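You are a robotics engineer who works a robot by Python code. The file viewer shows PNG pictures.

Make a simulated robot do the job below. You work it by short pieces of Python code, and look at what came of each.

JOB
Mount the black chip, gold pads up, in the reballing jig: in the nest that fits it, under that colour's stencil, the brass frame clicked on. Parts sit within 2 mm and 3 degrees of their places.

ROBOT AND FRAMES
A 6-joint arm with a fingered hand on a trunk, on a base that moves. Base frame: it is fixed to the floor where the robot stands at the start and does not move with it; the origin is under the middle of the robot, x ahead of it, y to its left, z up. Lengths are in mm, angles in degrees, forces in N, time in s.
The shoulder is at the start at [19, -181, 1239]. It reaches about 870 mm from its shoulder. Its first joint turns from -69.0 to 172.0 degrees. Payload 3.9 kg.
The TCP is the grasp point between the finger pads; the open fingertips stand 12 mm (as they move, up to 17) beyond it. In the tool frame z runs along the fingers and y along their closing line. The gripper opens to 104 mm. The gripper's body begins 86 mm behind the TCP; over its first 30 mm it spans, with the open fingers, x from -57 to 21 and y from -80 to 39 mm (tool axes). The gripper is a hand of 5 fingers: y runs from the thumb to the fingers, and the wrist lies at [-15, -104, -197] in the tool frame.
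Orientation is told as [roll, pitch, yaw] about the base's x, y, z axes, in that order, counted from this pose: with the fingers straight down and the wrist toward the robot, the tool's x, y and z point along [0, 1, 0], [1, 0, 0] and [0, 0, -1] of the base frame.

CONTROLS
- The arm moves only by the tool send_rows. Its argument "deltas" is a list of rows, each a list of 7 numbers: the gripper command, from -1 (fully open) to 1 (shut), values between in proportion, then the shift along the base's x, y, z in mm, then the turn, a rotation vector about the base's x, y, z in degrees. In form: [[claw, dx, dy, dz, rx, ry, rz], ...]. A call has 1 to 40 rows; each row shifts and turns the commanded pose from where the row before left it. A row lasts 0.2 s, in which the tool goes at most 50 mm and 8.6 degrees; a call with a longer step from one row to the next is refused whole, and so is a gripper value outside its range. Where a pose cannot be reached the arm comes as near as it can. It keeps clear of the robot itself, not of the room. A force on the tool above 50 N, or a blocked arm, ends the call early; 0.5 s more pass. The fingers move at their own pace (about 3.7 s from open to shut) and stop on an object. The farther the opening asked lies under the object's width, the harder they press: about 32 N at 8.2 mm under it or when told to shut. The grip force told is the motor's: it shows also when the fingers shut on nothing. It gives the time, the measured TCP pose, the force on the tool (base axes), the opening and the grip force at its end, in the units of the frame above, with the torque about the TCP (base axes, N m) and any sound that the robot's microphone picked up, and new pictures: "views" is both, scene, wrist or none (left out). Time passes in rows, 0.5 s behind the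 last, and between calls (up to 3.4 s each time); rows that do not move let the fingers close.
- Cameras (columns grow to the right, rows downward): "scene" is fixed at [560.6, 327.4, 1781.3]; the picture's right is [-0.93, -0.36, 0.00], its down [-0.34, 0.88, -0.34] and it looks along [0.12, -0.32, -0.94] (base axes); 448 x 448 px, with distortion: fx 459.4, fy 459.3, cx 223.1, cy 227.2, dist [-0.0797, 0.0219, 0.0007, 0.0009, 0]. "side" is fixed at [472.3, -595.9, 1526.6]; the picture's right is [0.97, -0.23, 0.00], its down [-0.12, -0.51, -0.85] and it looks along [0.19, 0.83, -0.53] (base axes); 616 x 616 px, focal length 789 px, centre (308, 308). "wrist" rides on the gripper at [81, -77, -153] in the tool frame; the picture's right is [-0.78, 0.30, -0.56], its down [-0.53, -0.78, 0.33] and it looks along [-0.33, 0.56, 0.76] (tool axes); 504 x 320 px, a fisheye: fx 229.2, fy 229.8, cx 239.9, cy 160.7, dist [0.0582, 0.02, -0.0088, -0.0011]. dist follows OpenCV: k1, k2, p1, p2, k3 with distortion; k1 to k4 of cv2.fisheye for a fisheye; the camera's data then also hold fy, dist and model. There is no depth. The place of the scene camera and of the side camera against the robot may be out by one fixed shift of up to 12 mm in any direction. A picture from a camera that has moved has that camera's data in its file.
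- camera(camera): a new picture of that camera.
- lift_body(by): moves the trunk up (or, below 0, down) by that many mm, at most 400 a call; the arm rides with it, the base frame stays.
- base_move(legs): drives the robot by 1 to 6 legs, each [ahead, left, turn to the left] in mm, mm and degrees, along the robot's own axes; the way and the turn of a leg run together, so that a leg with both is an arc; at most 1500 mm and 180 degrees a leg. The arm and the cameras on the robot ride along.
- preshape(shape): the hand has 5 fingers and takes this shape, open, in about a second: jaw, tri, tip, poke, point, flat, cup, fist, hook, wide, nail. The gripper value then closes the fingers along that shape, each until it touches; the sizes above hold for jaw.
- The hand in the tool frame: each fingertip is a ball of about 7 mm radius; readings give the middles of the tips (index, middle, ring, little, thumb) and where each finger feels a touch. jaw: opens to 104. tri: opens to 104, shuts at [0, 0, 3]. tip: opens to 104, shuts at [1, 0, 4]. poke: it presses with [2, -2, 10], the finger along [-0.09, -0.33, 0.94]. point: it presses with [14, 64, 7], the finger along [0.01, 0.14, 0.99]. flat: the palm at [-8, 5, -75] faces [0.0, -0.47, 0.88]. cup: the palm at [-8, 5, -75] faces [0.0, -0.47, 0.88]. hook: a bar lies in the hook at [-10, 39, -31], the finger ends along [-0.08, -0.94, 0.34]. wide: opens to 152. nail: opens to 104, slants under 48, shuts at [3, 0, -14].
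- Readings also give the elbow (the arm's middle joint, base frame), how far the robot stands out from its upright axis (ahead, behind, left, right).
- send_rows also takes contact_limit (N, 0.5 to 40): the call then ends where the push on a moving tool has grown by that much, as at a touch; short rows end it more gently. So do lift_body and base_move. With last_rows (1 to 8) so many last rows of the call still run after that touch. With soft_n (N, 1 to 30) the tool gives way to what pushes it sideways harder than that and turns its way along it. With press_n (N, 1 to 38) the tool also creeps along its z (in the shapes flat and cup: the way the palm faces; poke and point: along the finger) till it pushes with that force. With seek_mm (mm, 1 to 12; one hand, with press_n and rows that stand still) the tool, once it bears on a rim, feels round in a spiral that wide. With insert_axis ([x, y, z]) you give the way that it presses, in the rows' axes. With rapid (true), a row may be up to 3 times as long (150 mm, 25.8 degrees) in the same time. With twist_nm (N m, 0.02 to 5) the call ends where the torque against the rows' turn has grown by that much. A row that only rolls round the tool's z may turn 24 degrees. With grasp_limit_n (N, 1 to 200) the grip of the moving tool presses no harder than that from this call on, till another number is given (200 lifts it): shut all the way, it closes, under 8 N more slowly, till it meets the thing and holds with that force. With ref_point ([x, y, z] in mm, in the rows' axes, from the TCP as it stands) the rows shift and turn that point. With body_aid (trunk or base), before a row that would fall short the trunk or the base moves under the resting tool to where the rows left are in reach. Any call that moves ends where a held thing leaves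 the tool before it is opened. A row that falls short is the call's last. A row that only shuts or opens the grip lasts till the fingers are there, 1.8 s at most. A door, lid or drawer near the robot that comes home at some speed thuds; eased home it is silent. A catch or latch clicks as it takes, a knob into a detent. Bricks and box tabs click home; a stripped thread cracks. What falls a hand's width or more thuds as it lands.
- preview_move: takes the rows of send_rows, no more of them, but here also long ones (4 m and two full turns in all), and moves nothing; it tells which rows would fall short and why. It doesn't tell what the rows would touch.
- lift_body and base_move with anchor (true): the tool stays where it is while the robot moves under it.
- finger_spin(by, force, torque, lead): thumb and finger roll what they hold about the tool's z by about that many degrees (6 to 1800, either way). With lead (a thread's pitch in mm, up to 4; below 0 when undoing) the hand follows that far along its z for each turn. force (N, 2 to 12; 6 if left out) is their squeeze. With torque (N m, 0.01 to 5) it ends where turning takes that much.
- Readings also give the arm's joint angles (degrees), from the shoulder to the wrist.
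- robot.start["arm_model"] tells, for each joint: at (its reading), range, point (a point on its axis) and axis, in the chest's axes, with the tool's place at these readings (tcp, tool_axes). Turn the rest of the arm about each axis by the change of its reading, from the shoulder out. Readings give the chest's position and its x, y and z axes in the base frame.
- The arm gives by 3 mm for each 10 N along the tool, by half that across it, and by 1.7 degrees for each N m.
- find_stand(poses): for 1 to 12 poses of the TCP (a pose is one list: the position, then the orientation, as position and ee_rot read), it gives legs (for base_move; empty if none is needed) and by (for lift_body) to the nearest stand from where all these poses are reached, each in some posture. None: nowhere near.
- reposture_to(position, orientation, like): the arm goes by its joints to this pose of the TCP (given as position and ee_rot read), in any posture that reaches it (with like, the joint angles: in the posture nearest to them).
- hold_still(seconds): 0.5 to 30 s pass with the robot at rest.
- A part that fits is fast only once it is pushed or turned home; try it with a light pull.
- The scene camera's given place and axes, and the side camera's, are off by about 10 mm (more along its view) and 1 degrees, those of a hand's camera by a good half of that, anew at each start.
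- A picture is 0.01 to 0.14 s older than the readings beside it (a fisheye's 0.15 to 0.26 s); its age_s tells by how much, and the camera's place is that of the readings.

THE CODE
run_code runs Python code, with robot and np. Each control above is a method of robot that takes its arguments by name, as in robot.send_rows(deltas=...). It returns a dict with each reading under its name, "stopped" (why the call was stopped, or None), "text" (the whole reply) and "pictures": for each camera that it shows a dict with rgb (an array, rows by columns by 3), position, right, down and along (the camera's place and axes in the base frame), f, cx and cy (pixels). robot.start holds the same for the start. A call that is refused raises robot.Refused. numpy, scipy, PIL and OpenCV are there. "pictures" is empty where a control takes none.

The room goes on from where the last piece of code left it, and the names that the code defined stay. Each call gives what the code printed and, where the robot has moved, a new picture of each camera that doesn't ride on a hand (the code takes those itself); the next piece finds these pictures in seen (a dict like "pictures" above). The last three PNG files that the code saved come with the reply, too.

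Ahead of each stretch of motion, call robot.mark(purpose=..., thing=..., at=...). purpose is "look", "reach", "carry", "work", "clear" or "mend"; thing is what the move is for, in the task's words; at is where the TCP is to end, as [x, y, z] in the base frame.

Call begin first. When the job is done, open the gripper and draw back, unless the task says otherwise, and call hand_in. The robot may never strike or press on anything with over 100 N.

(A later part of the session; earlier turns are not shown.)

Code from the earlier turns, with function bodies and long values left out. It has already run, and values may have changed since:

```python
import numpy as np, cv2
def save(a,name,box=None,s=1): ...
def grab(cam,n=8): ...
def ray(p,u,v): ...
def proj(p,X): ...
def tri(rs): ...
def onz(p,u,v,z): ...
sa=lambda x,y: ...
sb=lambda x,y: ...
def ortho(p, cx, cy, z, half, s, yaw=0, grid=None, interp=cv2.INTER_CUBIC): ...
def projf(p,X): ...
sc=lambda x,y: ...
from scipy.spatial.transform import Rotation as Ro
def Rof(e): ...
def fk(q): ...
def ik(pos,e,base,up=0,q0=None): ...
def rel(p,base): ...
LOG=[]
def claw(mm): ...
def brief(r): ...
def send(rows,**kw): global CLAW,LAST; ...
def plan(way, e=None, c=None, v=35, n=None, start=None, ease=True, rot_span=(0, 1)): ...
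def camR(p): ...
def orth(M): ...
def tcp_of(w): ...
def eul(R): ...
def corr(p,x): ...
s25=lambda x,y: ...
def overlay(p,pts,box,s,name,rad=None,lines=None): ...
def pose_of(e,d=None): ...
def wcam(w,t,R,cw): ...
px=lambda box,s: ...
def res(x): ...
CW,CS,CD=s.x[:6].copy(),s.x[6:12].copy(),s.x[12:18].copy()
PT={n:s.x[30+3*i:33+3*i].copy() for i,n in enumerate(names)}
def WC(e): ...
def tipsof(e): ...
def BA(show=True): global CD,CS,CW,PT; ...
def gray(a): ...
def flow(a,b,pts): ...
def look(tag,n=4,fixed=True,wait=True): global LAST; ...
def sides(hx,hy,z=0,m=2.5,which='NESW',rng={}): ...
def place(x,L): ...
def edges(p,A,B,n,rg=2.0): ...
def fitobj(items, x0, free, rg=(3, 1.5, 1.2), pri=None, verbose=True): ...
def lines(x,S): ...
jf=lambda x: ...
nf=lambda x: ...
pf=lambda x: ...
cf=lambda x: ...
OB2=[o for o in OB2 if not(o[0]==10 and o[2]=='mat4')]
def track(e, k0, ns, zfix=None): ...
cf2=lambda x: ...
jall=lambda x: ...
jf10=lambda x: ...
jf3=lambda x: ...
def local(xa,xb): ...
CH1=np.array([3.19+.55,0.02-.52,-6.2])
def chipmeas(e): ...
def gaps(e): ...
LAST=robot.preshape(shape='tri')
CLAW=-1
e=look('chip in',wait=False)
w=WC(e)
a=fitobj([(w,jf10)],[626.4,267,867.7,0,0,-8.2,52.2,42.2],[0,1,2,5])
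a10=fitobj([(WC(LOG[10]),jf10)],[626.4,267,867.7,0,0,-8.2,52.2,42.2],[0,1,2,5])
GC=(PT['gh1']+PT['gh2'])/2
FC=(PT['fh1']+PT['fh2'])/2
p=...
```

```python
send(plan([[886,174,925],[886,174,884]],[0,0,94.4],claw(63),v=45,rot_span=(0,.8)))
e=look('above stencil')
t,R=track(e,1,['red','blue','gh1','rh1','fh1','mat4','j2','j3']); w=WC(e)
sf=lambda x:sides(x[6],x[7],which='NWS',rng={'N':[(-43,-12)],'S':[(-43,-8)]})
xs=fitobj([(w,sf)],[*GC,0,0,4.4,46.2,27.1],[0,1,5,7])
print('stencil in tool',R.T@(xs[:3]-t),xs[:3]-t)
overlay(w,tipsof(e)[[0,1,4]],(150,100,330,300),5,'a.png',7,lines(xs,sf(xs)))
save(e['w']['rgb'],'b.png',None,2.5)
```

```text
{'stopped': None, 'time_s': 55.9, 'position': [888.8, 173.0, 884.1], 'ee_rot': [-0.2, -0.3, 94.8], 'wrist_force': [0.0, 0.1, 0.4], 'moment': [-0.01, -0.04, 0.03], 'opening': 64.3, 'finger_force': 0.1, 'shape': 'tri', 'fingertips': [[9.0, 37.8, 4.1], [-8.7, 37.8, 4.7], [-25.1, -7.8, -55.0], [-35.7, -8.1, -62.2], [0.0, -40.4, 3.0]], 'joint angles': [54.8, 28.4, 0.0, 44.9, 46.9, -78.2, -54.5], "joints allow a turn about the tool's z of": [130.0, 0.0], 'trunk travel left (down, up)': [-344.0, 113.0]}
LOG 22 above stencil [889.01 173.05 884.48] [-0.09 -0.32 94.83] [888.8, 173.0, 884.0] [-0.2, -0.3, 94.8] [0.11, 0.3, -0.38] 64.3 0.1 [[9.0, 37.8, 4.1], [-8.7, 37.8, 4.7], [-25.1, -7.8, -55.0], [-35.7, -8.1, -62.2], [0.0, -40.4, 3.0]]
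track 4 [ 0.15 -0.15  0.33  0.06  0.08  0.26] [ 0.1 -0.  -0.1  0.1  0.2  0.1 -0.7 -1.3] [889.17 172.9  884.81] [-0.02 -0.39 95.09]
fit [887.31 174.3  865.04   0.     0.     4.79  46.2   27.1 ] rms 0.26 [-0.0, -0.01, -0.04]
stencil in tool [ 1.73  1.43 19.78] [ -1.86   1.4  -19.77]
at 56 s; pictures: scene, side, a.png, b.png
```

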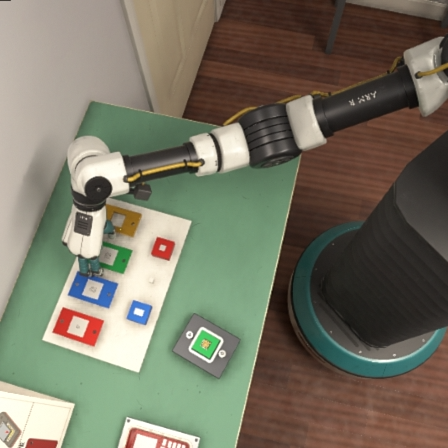

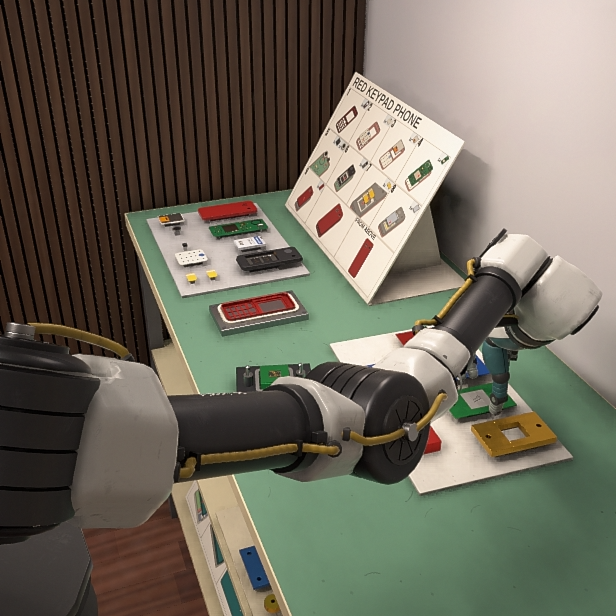

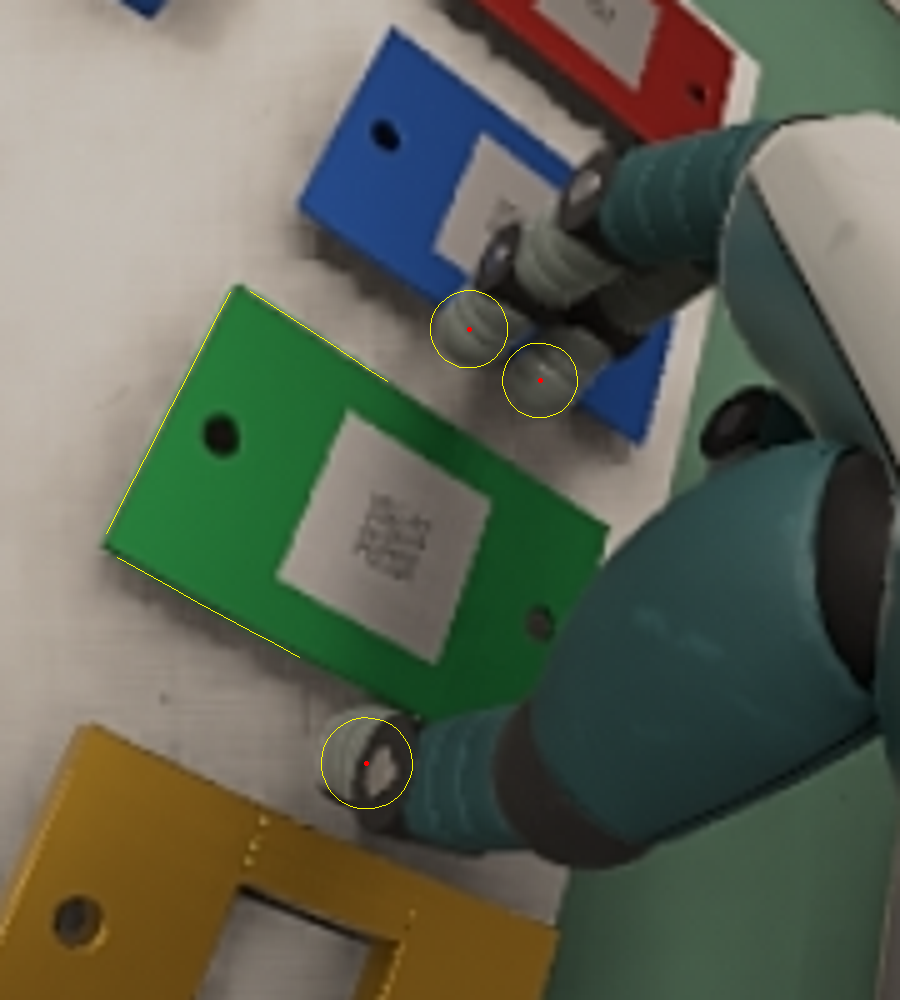

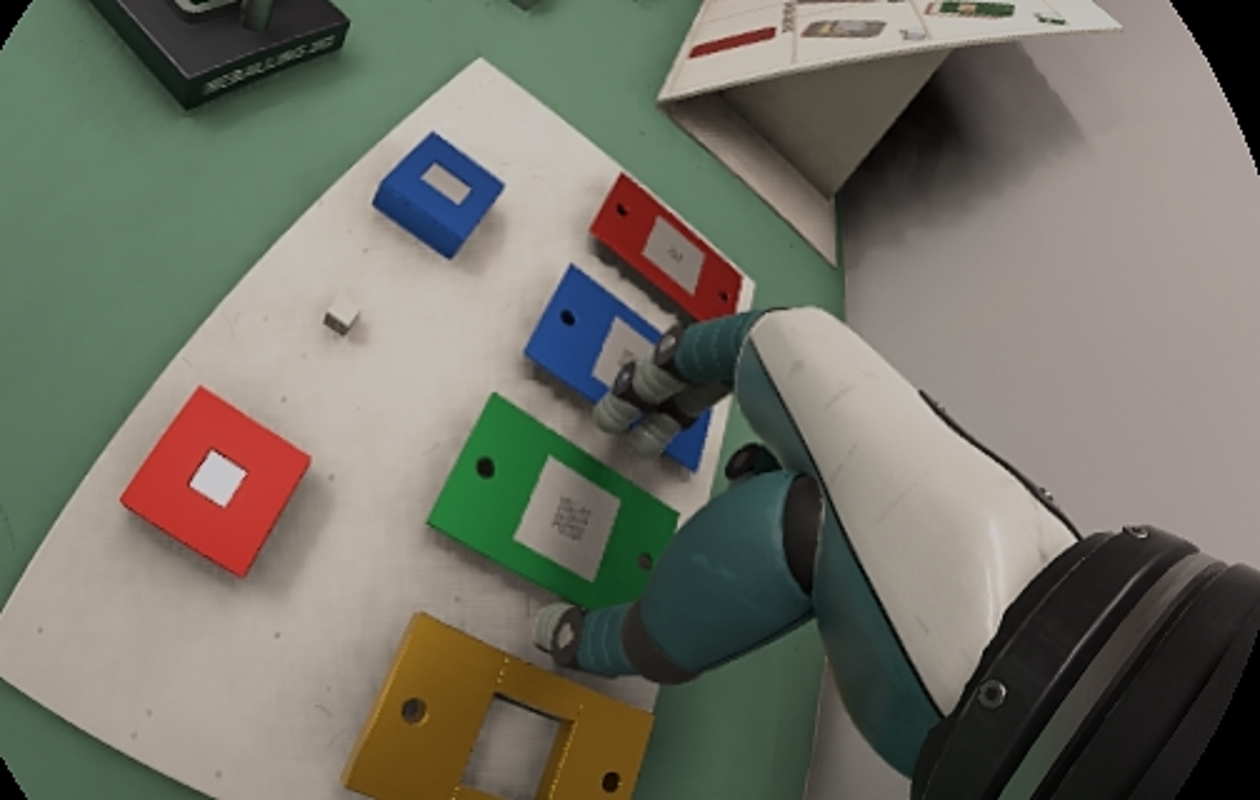

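```python
for n,a in dict(red=(218,478),blue=(446,184),mat4=(479,57),mat3=(755,282),rh1=(622,209),bh1=(568,318),gh1=(485.5,468),gh2=(645,561.5),fh1=(414,711.5),fh2=(612,782),j2=(190,79),j3=(350,22)).items(): OB2.append((22,'w',n,s25(*a)))
BA()
e=LOG[22]; w=WC(e); t,R=pose_of(e,e['dp'])
foil=lambda x:sides(x[6],x[7],m=1.5)
xs=fitobj([(w,foil)],[*((PT['gh1']+PT['gh2'])/2+[0,0,.6]),0,0,4.4,18,18],[0,1,5,6,7])
print(t,eul(R),'stencil in tool',R.T@(xs[:3]-t),xs[:3]-t)
save(255*(ortho(w,*xs[:3],(52,35),12,yaw=xs[5],grid=9)/255)**.7,'a.png')
print(robot.preview_move(deltas=[[CLAW,-2,2.4,-17,0,0,-.3]])['text'])
```

```text
[[ 0.7  -4.33 -0.09 -0.33 -0.43 -0.23]
 [ 2.64  4.77 -0.99 -0.29 -0.54 -0.02]
 [-0.31 -2.53 -1.41 -0.04  0.14 -0.13]
 [ 0.9   0.16 -0.63 -0.14 -0.09  0.08]
 [ 1.59  0.09 -1.13 -0.01 -0.03 -0.01]
 [ 0.09 -0.44  0.37 -0.06  0.04 -0.24]
 [-0.48 -0.36  0.47  0.03 -0.09 -0.02]
 [-0.2   1.28  0.11 -0.02 -0.01  0.27]
 [-1.12  0.2   0.31  0.    0.1  -0.02]
 [-0.11 -0.53 -0.02  0.05  0.21  0.03]] [0.57 0.62 0.99 0.15 0.14 0.16] 0.21178053384113654
bh1 [848.05 246.63 865.1 ] [0.83 0.85 1.03]
blue [775.17 256.88 869.37] [0.72 0.77 0.98]
chip [806.01  57.96 855.32] [0.88 0.68 1.1 ]
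fh1 [865.9   92.02 872.35] [0.88 0.7  1.06]
fh2 [937.66  97.88 872.33] [1.06 0.82 1.07]
gh1 [850.73 171.22 865.13] [0.81 0.71 1.03]
gh2 [922.17 176.98 865.12] [0.98 0.85 1.04]
green [809.01 173.12 869.4 ] [0.76 0.68 0.99]
j1 [568.92 232.71 867.34] [0.74 0.9  1.03]
j2 [672.01 218.59 867.42] [0.7  0.76 1.01]
j3 [684.11 301.61 867.39] [0.74 0.86 1.02]
j4 [580.34 316.16 867.36] [0.79 1.03 1.03]
mat1 [755.72  35.02 853.52] [0.87 0.7  1.05]
mat2 [963.94  52.03 853.56] [1.23 1.01 1.06]
mat3 [937.53 379.71 853.63] [1.21 1.26 1.07]
mat4 [729.86 363.24 853.58] [0.84 1.03 1.05]
pinL [590.93 272.48 898.09] [0.74 0.94 1.07]
pinR [661.54 262.44 896.7 ] [0.71 0.87 1.08]
red [785.91 117.1  869.45] [0.75 0.63 0.98]
rh1 [841.57 325.3  865.13] [0.9  0.97 1.04]
fit [886.66 173.78 865.72   0.     0.     4.41  17.05  17.09] rms 0.1 [-0.0, -0.0, 0.01, 0.0]
[888.91 172.52 884.46] [ 0.11 -0.39 94.86] stencil in tool [ 2.1   1.32 18.75] [ -2.25   1.26 -18.74]
every row is in reach
fingertips at the last pose, as now bent (base frame): [[874.0, 214.0, 865.0], [892.0, 215.0, 865.0], [911.0, 171.0, 924.0], [922.0, 171.0, 931.0], [889.0, 137.0, 865.0]]
at 56 s; pictures: scene, side, a.png
```

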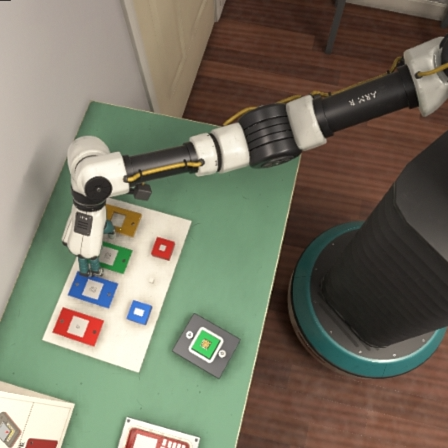

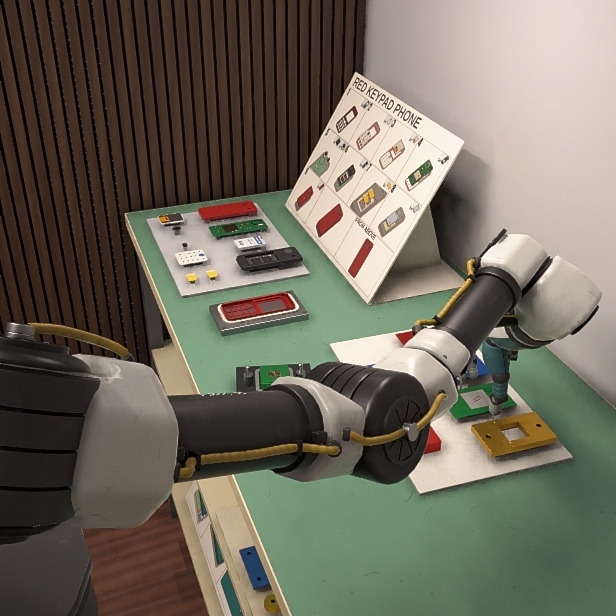

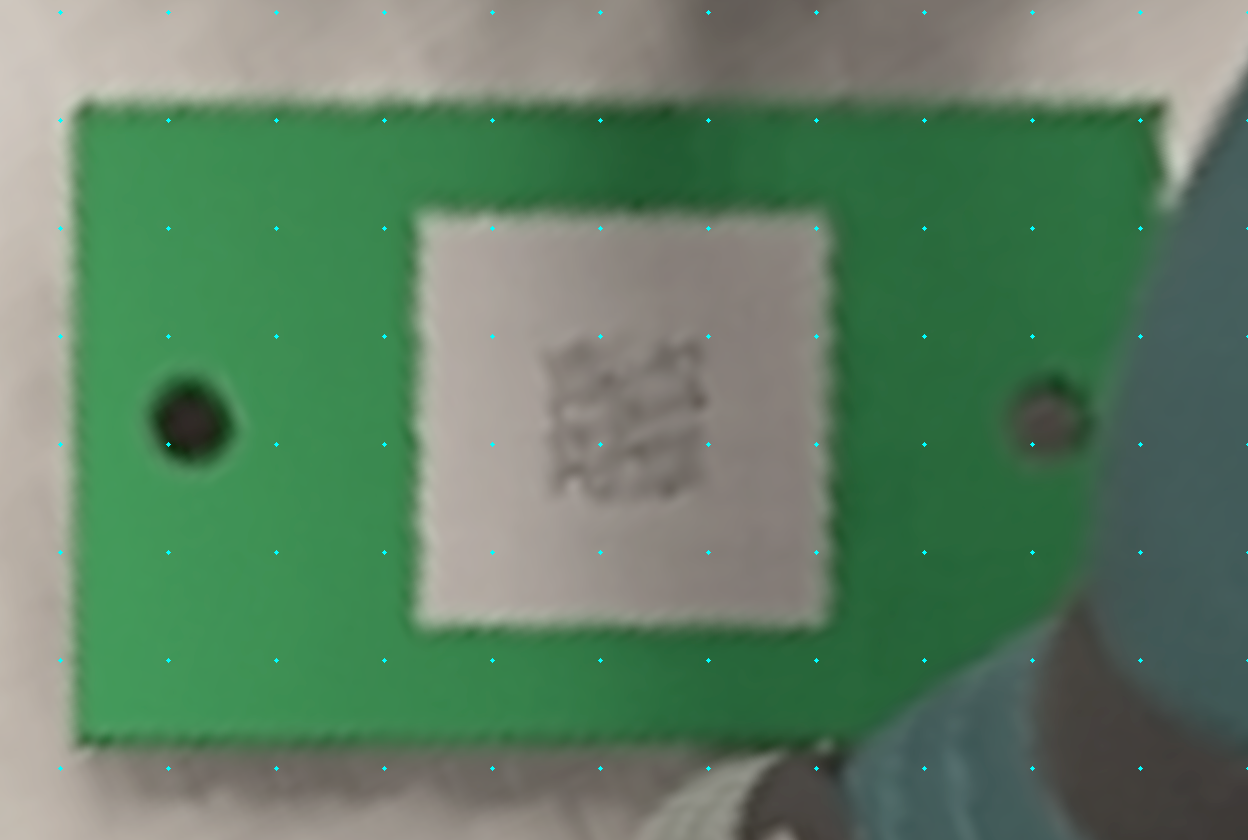

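```python
c=CLAW
r=send([[c,-1.7,1.8,-5,0,.2,-.3],[c,-.7,.7,-6,0,.1,-.15],[c,0,0,-4.5,0,0,0]],contact_limit=4)
e=look('at stencil')
t,R=track(e,22,['red','blue','gh1','bh1','rh1','fh1','mat4']); w=WC(e)
xs=fitobj([(w,foil)],xs,[0,1,5]); st=R.T@(xs[:3]-t); print('stencil in tool',st)
if not r['stopped'] and 1.2<st[2]<4.2 and abs(st[0])<2.5 and abs(st[1]+1.3)<2.5:
    send([[claw(42),0,0,0,0,0,0]]*2,grasp_limit_n=7)
    e=look('stencil gripped')
    t,R=track(e,22,['red','blue','bh1','rh1','fh1','mat4']); w=WC(e)
    xs=fitobj([(w,foil)],xs,[0,1,5]); st=R.T@(xs[:3]-t); print('stencil in tool',st)
overlay(w,tipsof(e)[[0,1,4]],(150,100,330,300),5,'a.png',7,lines(xs,foil(xs)))
```

```text
{'stopped': None, 'time_s': 57.5, 'position': [886.0, 176.1, 869.1], 'ee_rot': [0.0, -0.2, 94.4], 'wrist_force': [-0.1, 0.1, 0.9], 'moment': [-0.02, 0.02, -0.04], 'opening': 64.3, 'finger_force': 0.0, 'shape': 'tri', 'fingertips': [[9.0, 37.8, 4.1], [-8.7, 37.8, 4.7], [-25.1, -7.8, -55.0], [-35.7, -8.1, -62.2], [0.0, -40.4, 3.0]], 'joint angles': [54.6, 27.6, 0.0, 42.7, 46.6, -75.9, -55.3], "joints allow a turn about the tool's z of": [130.0, 0.0], 'trunk travel left (down, up)': [-344.0, 113.0]}
LOG 23 at stencil [885.77 175.94 868.98] [ 0.01 -0.28 94.39] [886.0, 176.2, 869.1] [0.0, -0.2, 94.4] [-0.12, 0.09, 0.41] 64.3 0.1 [[9.0, 37.8, 4.1], [-8.7, 37.8, 4.7], [-25.1, -7.8, -55.0], [-35.7, -8.1, -62.2], [0.0, -40.4, 3.0]]
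track 7 [-0.01 -0.3  -0.02  0.08  0.14 -0.01] [ 0.  -0.   0.  -0.1 -0.   0.  -0.5  1.7  0.1 -0.   0.   0.   0.  -0. ] [885.76 175.64 868.96] [ 0.14 -0.37 94.37]
fit [886.6  173.81 865.72   0.     0.     4.5   17.05  17.09] rms 0.1 [-0.05, 0.05, -0.0, -0.05]
stencil in tool [-0.71 -1.91  3.22]
{'stopped': None, 'time_s': 59.5, 'position': [886.0, 176.2, 869.0], 'ee_rot': [0.0, -0.2, 94.4], 'wrist_force': [-0.8, -0.3, 0.2], 'mean force': [0.07, 0.16, -0.02], 'moment': [0.0, -0.01, 0.01], 'opening': 49.1, 'finger_force': 7.3, 'shape': 'tri', 'fingertips': [[8.6, 31.1, 4.0], [-8.8, 32.2, 3.7], [-24.9, -6.4, -61.1], [-35.8, -6.5, -67.9], [0.0, -32.7, 2.9]], 'touch': [[8.8, 25.4, 4.7], [-9.1, 26.9, 3.5], None, None, [-0.1, -27.6, 2.7]], 'joint angles': [54.6, 27.6, 0.0, 42.8, 46.6, -75.9, -55.3], "joints allow a turn about the tool's z of": [130.0, 0.0], 'trunk travel left (down, up)': [-344.0, 113.0]}
LOG 24 stencil gripped [885.82 175.97 868.87] [ 0.01 -0.27 94.38] [886.1, 176.2, 869.0] [0.0, -0.2, 94.4] [0.24, 0.08, -0.3] 49.1 7.1 [[8.6, 31.1, 4.0], [-8.8, 32.2, 3.7], [-25.5, -6.3, -64.3], [-37.6, -5.7, -70.7], [0.0, -32.7, 2.9]]
track 6 [-0.08 -0.31  0.03  0.07  0.14 -0.01] [ 0.  -0.   0.  -0.1 -0.6  1.8  0.1 -0.   0.   0.   0.  -0.1] [885.74 175.66 868.9 ] [ 0.15 -0.35 94.38]
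fit [886.78 175.84 865.72   0.     0.     5.77  17.05  17.09] rms 0.13 [0.03, -0.14, -0.04, 0.11]
stencil in tool [-1.05  0.08  3.17]
at 60 s; pictures: scene, side, a.png
```

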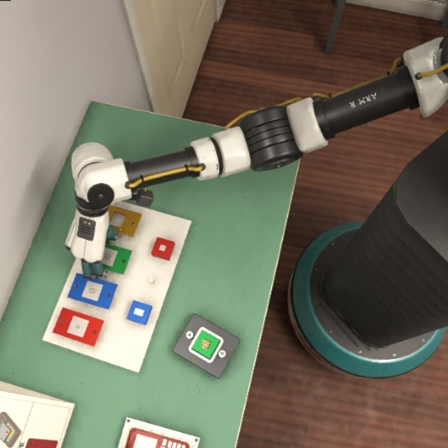

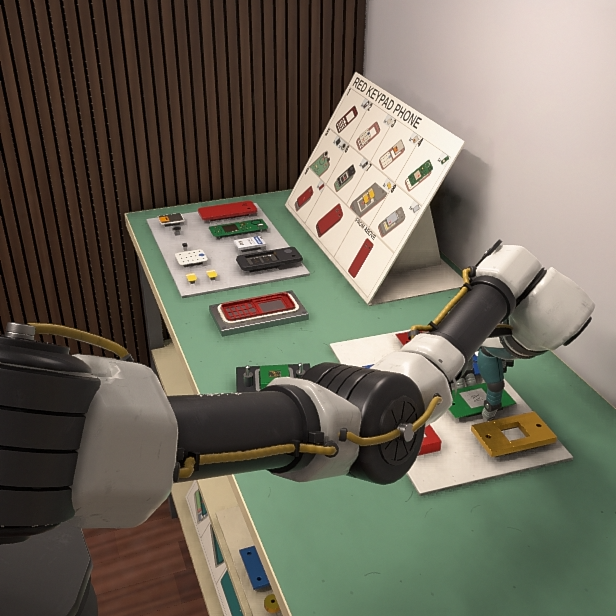

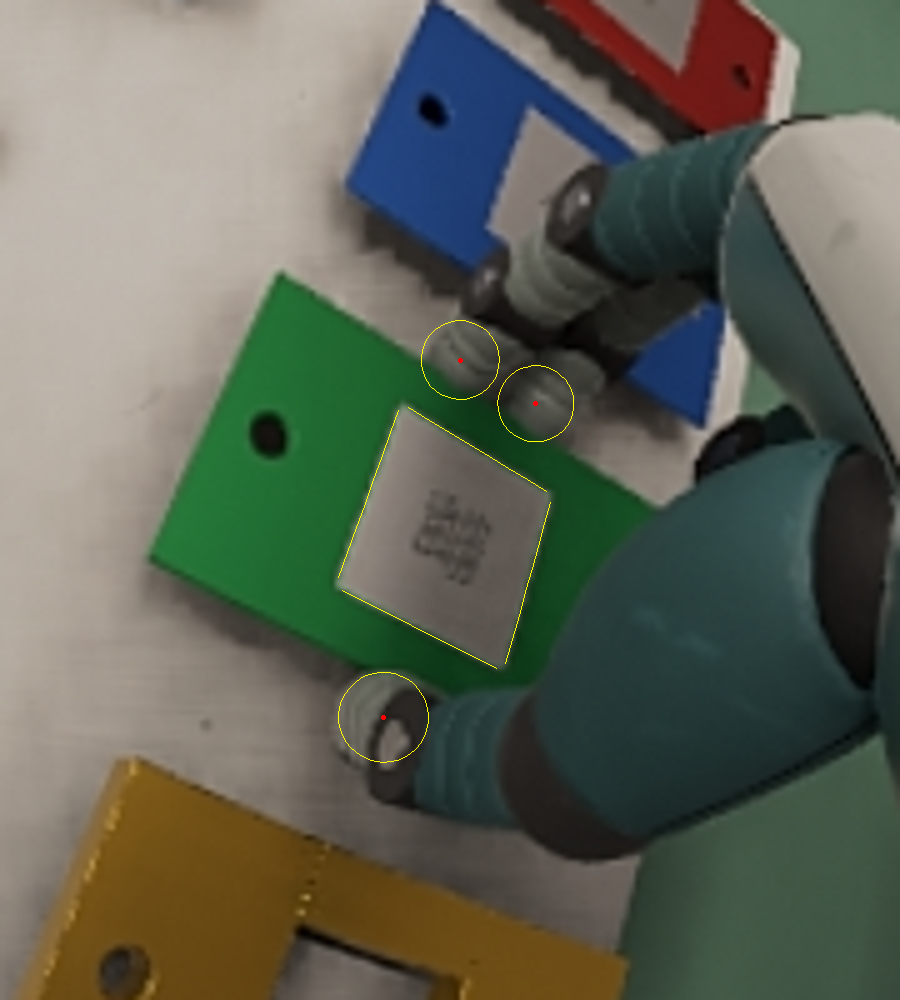

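```python
robot.mark(purpose='carry',thing='green stencil',at=[626,267,888])
p=LAST['position']
send(plan([p[0],p[1],p[2]+30],None,v=12))
e=look('stencil lifted'); w=WC(e); t,R=pose_of(e); print(LAST.get('touch'))
def toolcam(e):
    # wrist camera in a frame fixed to the hand: origin TCP, axes as the base's when yaw is 90
    return wcam(e['w'],np.zeros(3),Rof([0,0,90]),CW)
stf=lambda x:sides(17.07,17.07,m=1.5)+sides(45,x[7],which='N',rng={'N':[(-42,-18),(22,42)]})+sides(x[6],x[8],z=-1.5,which='WS',rng={'S':[(-42,-10)]})
e0=LOG[22]; x0=fitobj([(WC(e0),stf)],[886.66,173.78,865.72,0,0,4.4,45,26.5,26.5],[0,1,5,6,7,8]); SD=x0[6:]
fitobj([(WC(e0),stf)],x0,range(6))
for k in(24,25):
    xh=fitobj([(toolcam(LOG[k]),stf)],[1,0,-3.2,0,0,1.4,*SD],range(6))
overlay(toolcam(e),[],(150,110,330,290),6,'a.png',7,lines(xh,stf(xh)))
BC=PT['bh1']+[35.9,2.8,0]
for k in(21,25): fitobj([(corr(LOG[k]['s'],CS),lambda x:sides(45.7,26.9,which='NEW'))],[*BC,0,0,4.5],[0,1,5])
save(e['d']['rgb'],'b.png',(400,330,560,470),7)
```

```text
{'stopped': None, 'time_s': 61.4, 'position': [885.4, 177.1, 900.7], 'ee_rot': [0.0, -0.2, 94.4], 'wrist_force': [-0.4, 0.1, -0.1], 'moment': [-0.02, -0.02, 0.0], 'opening': 49.1, 'finger_force': 6.6, 'shape': 'tri', 'fingertips': [[8.6, 31.1, 4.0], [-8.8, 32.2, 3.7], [-24.8, -4.9, -65.9], [-37.1, -6.4, -70.9], [0.0, -32.7, 2.9]], 'touch': [[8.9, 26.0, 3.9], [-8.9, 27.5, 4.3], None, None, [-0.3, -28.4, 3.5]], 'joint angles': [54.0, 28.5, 0.0, 49.3, 46.5, -80.3, -51.1], "joints allow a turn about the tool's z of": [130.0, -10.0], 'trunk travel left (down, up)': [-344.0, 113.0]}
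LOG 25 stencil lifted [884.89 176.48 900.48] [ 0.1  -0.22 94.39] [885.2, 177.3, 900.7] [0.0, -0.2, 94.4] [-0.44, 0.33, -0.14] 49.1 6.4 [[8.6, 31.1, 4.0], [-8.8, 32.2, 3.7], [-24.8, -4.9, -65.9], [-37.1, -6.4, -70.9], [0.0, -32.7, 2.9]]
[[9.7, 26.4, 4.0], [-8.6, 26.7, 3.8], None, None, [-0.4, -28.3, 2.4]]
fit [886.66 173.78 865.72   0.     0.     4.42  45.69  26.51  26.92] rms 0.17 [0.05, 0.0, 0.0, -0.0, 0.05, -0.06, -0.01, -0.02]
fit [886.59 173.69 865.9   -0.09   0.27   4.52  45.69  26.51  26.92] rms 0.12 [0.04, 0.01, 0.0, -0.0, -0.0, -0.03, -0.01, -0.02]
fit [ 1.06  0.32 -3.25 -1.07 -0.95  0.79 45.69 26.51 26.92] rms 0.36 [-0.02, -0.0, -0.4, -0.05, 0.0, 0.15, 0.05, 0.8]
fit [ 0.84 -0.1  -2.73 -0.48 -0.59  1.24 45.69 26.51 26.92] rms 0.3 [-0.01, 0.0, -0.05, 0.0, -0.17, -0.0, 0.01, 0.02]
fit [883.46 249.79 865.1    0.     0.     4.38] rms 0.08 [-0.0, -0.05, 0.05]
fit [883.02 252.98 865.1    0.     0.     5.9 ] rms 0.09 [-0.0, -0.0, 0.0]
at 62 s; pictures: scene, side, a.png, b.png
```

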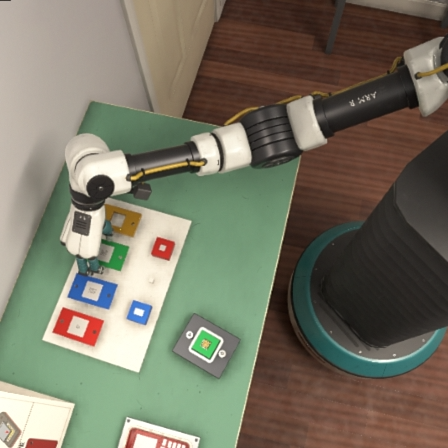

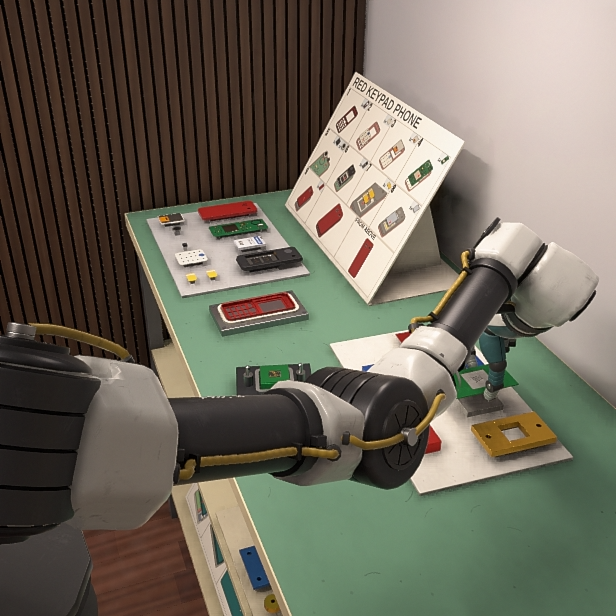

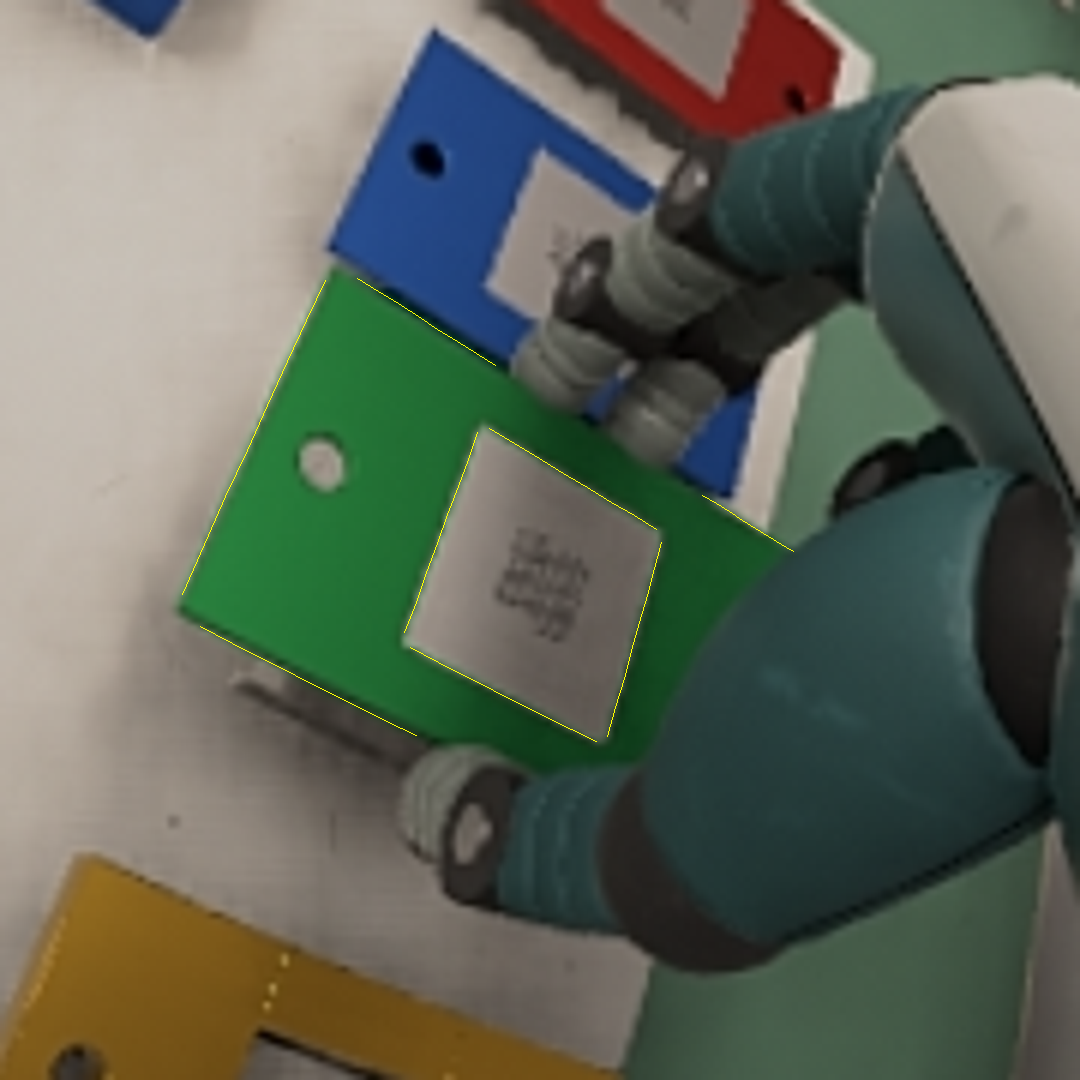

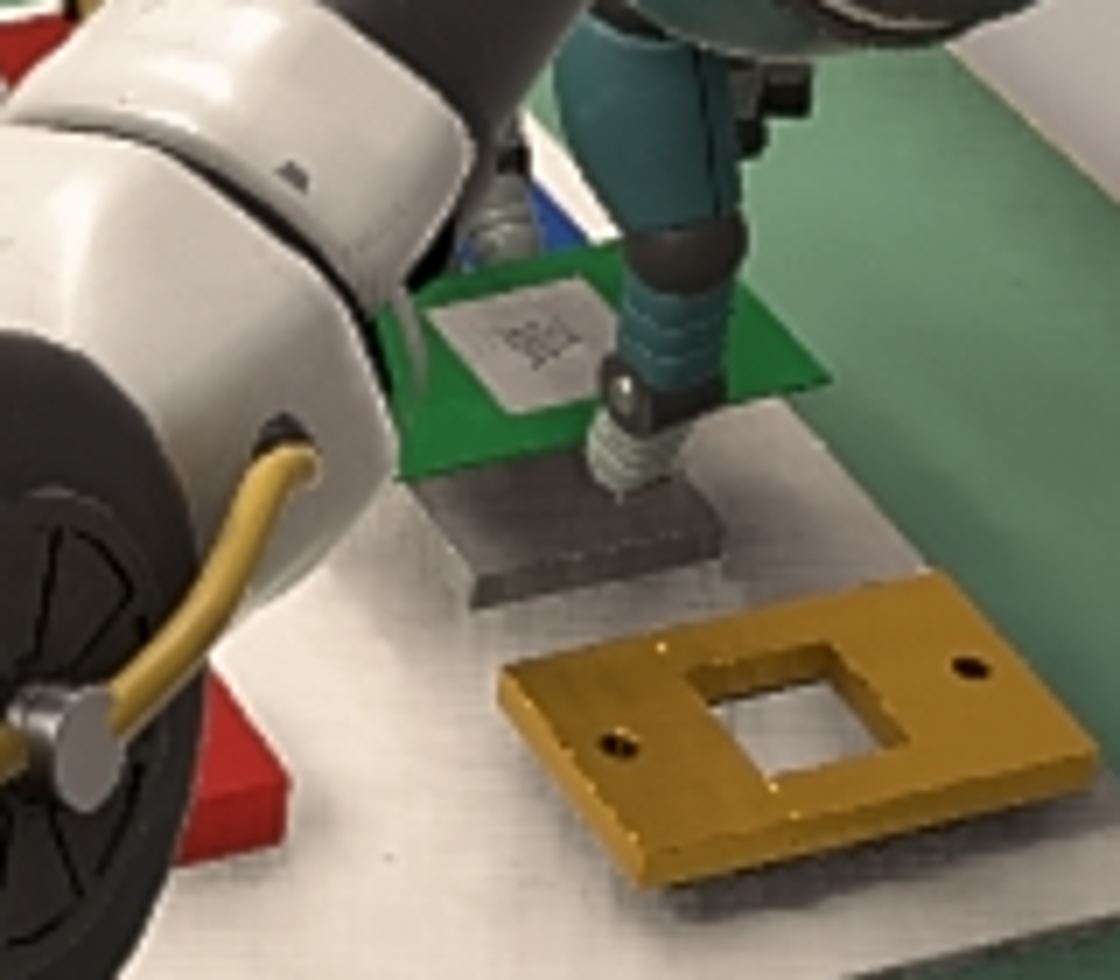

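```python
send(plan([[860,186,930],[626,267.3,932],[626,267.3,912]],[0,0,80.5],v=40,rot_span=(.05,.85)))
e=look('stencil over pins'); w=WC(e); t,R=pose_of(e); print(LAST.get('touch'))
xh=fitobj([(toolcam(e),stf)],xh,range(6))
def tobase(e,xh):
    t,R=pose_of(e,e.get('dp')); Q=R@Rof([0,0,90]).T
    return np.r_[t+Q@xh[:3],Ro.from_matrix(Q@Ro.from_euler('xyz',xh[3:6],degrees=True).as_matrix()).as_euler('xyz',degrees=True),xh[6:]]
jf4=lambda x:sides(x[6],x[7],which='NWS',rng={'N':[(-49,-32)],'S':[(-49,8)]})
a=fitobj([(w,jf4)],[626.7,267.1,867.7,0,0,-8.2,52.2,42.2],[0,1,2,5])
xs=tobase(e,xh); print(xs,local(a,xs))
overlay(w,[],(130,110,330,310),5,'a.png',7,lines(xs,stf(xs))+lines(a,jf4(a)))
overlay(corr(e['d'],CD),[],(225,330,325,420),11,'b.png',lines=lines(a,jall(a))+lines(xs,sides(45.5,26.6,0,0)))
```

```text
{'stopped': None, 'time_s': 65.4, 'position': [626.0, 266.2, 911.3], 'ee_rot': [0.0, 0.0, 80.3], 'wrist_force': [0.0, -0.2, -0.1], 'moment': [0.06, -0.01, 0.0], 'opening': 48.9, 'finger_force': 6.7, 'shape': 'tri', 'fingertips': [[8.6, 31.1, 4.0], [-8.8, 32.2, 3.7], [-25.2, -4.1, -66.5], [-37.1, -6.4, -70.9], [1.1, -33.0, 2.7]], 'touch': [[9.1, 26.4, 4.0], [-9.3, 27.9, 4.0], None, None, [0.3, -27.7, 3.1]], 'joint angles': [31.7, -5.9, 0.0, 96.1, 5.6, -90.4, -16.5], "joints allow a turn about the tool's z of": [20.0, -80.0], 'trunk travel left (down, up)': [-344.0, 113.0]}
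LOG 26 stencil over pins [626.3  266.32 911.46] [ 0.01 -0.02 80.33] [626.1, 266.2, 911.5] [0.0, 0.0, 80.3] [-0.22, 0.03, -0.35] 48.9 7.5 [[8.6, 31.1, 4.0], [-8.8, 32.2, 3.7], [-25.2, -4.1, -66.5], [-37.1, -6.4, -70.9], [1.1, -33.0, 2.7]]
[[9.2, 26.0, 3.9], [-8.7, 27.5, 3.9], None, None, [0.9, -27.6, 2.9]]
fit [ 1.3   0.78 -3.89 -0.75 -1.25  0.2  45.69 26.51 26.92] rms 0.31 [-0.05, -0.05, -0.25, 0.1, -0.0, 0.15, -0.05, 0.47]
fit [624.28 265.08 870.9    0.     0.    -8.46  52.2   42.2 ] rms 0.51 [0.0, 0.05, -0.1]
[627.71 266.87 907.57  -0.73  -1.24  -9.48  45.69  26.51  26.92] (array([ 3.13,  2.28, 36.67]), np.float64(-1.0112777934871904))
at 66 s; pictures: scene, side, a.png, b.png
```

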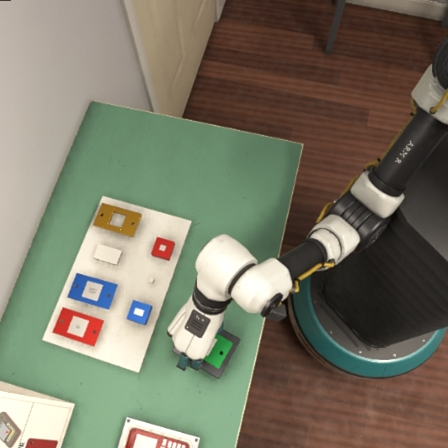

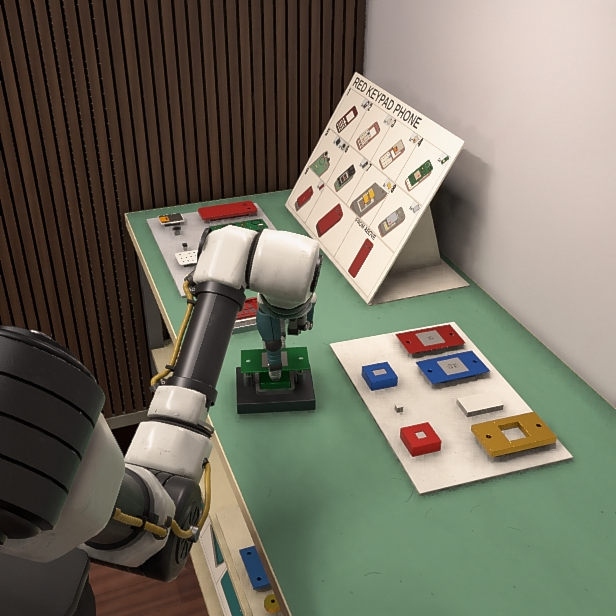

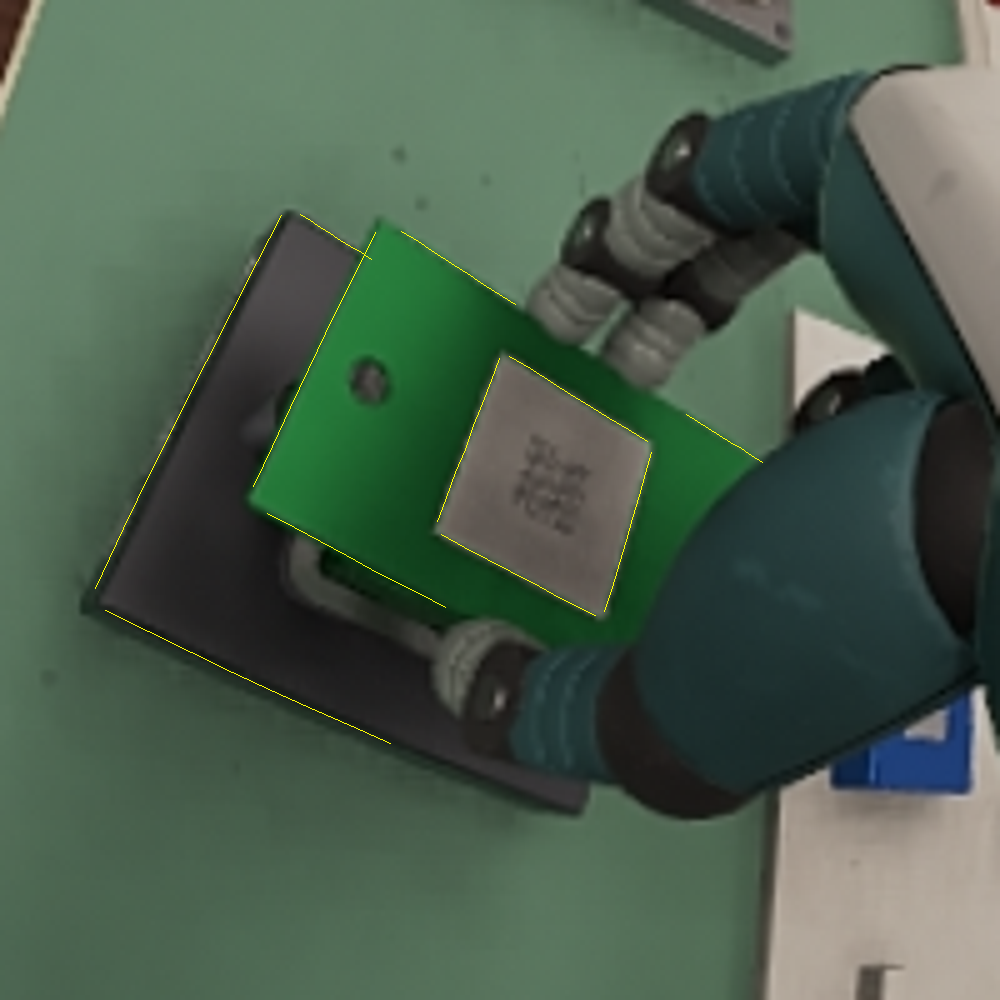

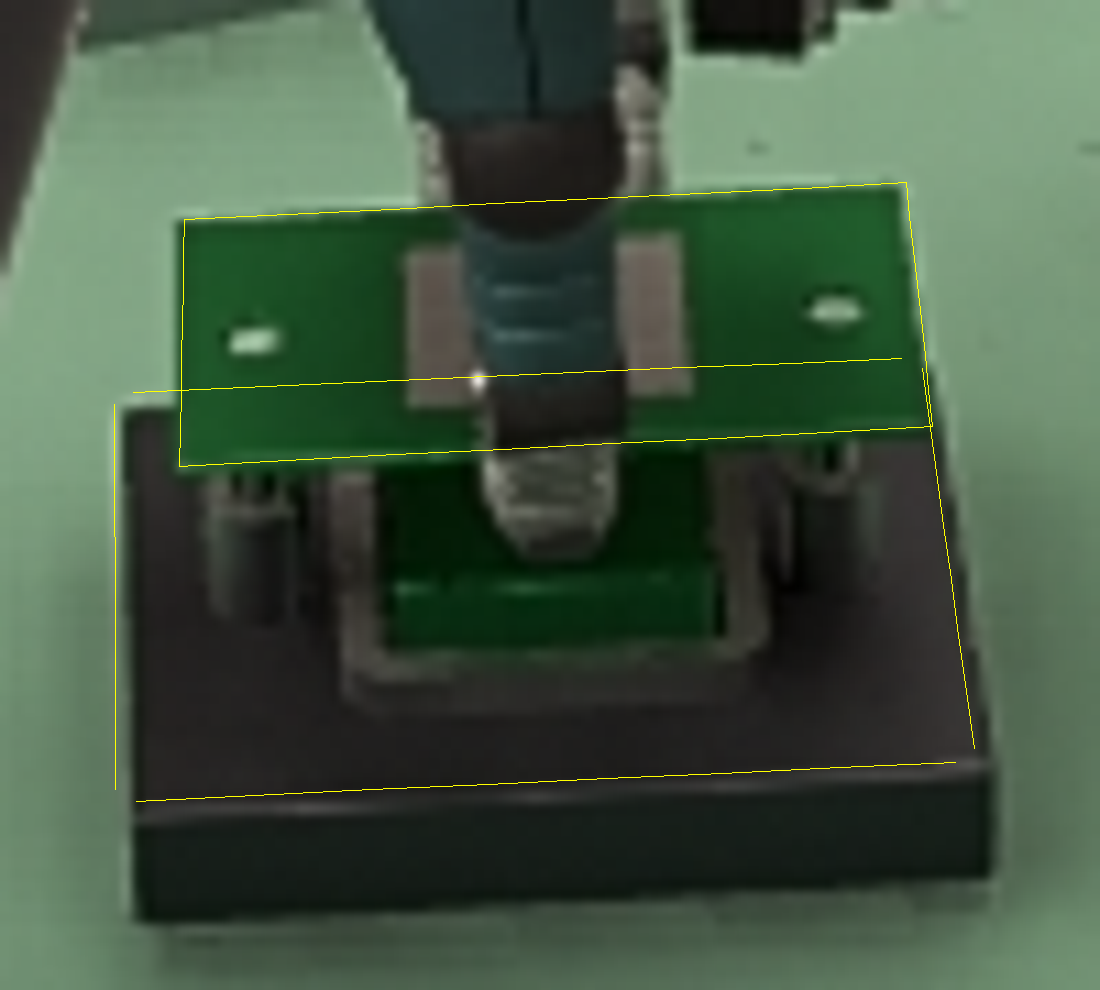

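```python
def circ(cx,cy,z,r,a0=0,a1=360,n=12):
    th=np.radians(np.linspace(a0,a1,n+1)); rr=r/np.cos((th[1]-th[0])/2)**.67
    P_=np.c_[cx+rr*np.cos(th),cy+rr*np.sin(th),np.full(n+1,z)]; return [(P_[i],P_[i+1]) for i in range(n)]
XJ=np.array([626.7,267.1,867.7,0,0,-8.22,52.2,42.2])
def regjig(e,fn,rg=(1.3,1,1)):
    # pose of the picture such that the jig lies at XJ
    e.pop('dp',None)
    a=fitobj([(WC(e),fn)],XJ,[0,1,2,5],rg=rg,pri={2:(867.7,1.5)}); t,R=pose_of(e)
    dy=XJ[5]-a[5]; t2=XJ[:3]+Ro.from_euler('z',dy,degrees=True).apply(t-a[:3]); e['dp']=np.r_[t2-t,0,0,dy]; return e['dp']
for k,fn in((10,jf10),(21,jf10),(15,jf3),(9,jf),(5,jf)): regjig(LOG[k],fn)
ims=[]
for k in(10,21,15):
    w=WC(LOG[k]); ims.append(np.hstack([ortho(w,*place(XJ,[sx*36,0,z])[0],10,16,yaw=XJ[5],grid=3) for z in(15.5,30) for sx in(-1,1)]))
w=corr(LOG[12]['s'],CS); ims.append(np.hstack([ortho(w,*place(XJ,[sx*36,0,z])[0],10,16,yaw=XJ[5],grid=3) for z in(15.5,30) for sx in(-1,1)]))
save(np.vstack(ims),'a.png')
e=LOG[26]
jf5=lambda x:sides(x[6],x[7],rng={'N':[(-49,-34)],'S':[(-49,8),(34,49)],'E':[(-40,-36)]})
print(regjig(e,jf5)); w=WC(e)
x1=fitobj([(w,foil)],[627.3,266.5,908,0,0,-8.5,17.07,17.07],[0,1,2,5]); print(local(XJ,x1),pose_of(e,e['dp'])[0])
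stf2=lambda x:sides(17.07,17.07,m=1.5)+sides(45,x[7],which='N',rng={'N':[(-42,-18),(22,42)]})+sides(x[6],x[8],z=-1.5,which='W')+circ(-36,0,-.5,3.45)
x2=fitobj([(w,stf2)],[*x1[:6],*SD],range(6),rg=(1.3,1,1)); print(local(XJ,x2))
x3=fitobj([(w,stf2)],[*x1[:6],*SD],[0,1,2,5],rg=(1.3,1,1)); print(local(XJ,x3))
zz=x3[2]-XJ[2]-.6
ims=[np.hstack([ortho(q,*place(XJ,[sx*36,0,zz])[0],10,16,yaw=XJ[5],grid=3) for sx in(-1,1)]) for q in(w,corr(e['s'],CS),corr(e['d'],CD))]
ims.append(np.hstack([ortho(corr(LOG[12]['d'],CD),*place(XJ,[sx*36,0,15.5])[0],10,16,yaw=XJ[5],grid=3) for sx in(-1,1)]))
save(np.vstack([np.hstack(ims[:2]),np.hstack(ims[2:])]),'b.png')
```

```text
fit [626.96 266.39 867.57   0.     0.    -8.18  52.2   42.2 ] rms 0.11 [0.05, 0.15, -0.0, -0.0, -0.0]
fit [626.88 267.08 868.03   0.     0.    -8.15  52.2   42.2 ] rms 0.13 [0.05, 0.1, 0.02, -0.05, -0.05]
fit [626.32 266.95 868.71   0.     0.    -8.16  52.2   42.2 ] rms 0.1 [0.0, -0.0, 0.0]
fit [626.62 266.92 866.76   0.     0.    -8.21  52.2   42.2 ] rms 0.12 [0.0, 0.17, 0.14, -0.0, -0.0]
fit [627.06 267.1  867.6    0.     0.    -8.07  52.2   42.2 ] rms 0.11 [0.05, 0.1, 0.17, -0.0, -0.05]
fit [626.83 266.39 868.25   0.     0.    -8.23  52.2   42.2 ] rms 0.11 [0.06, -0.06, -0.05, 0.05, -0.0]
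[-0.13  0.71 -0.55  0.    0.    0.01]
fit [626.94 267.07 908.05   0.     0.    -8.65  17.07  17.07] rms 0.19 [-0.15, -0.2, 0.12, 0.15]
(array([ 0.24,  0.01, 40.35]), np.float64(-0.43451685693926656)) [626.17 267.03 910.91]
fit [627.35 267.3  907.44  -0.35  -0.81  -9.12  45.69  26.51  26.92] rms 0.23 [-0.05, -0.06, -0.01, 0.15, -0.0, 0.05, -0.09, -0.24, -0.09, -0.29, -0.6, -0.75, 0.32, 0.41, -0.41, -0.36, -0.53, -0.25, -0.24]
(array([ 0.61,  0.29, 39.74]), np.float64(-0.9023589505985683))
fit [627.14 267.16 907.69   0.     0.    -8.71  45.69  26.51  26.92] rms 0.26 [-0.07, -0.25, 0.1, 0.2, -0.15, -0.0, 0.0, -0.23, -0.1, -0.33, -0.66, -0.81, 0.25, 0.38, -0.39, -0.29, -0.39, -0.14, -0.2]
(array([ 0.42,  0.12, 39.99]), np.float64(-0.4942830168513854))
at 66 s; pictures: a.png, b.png
```

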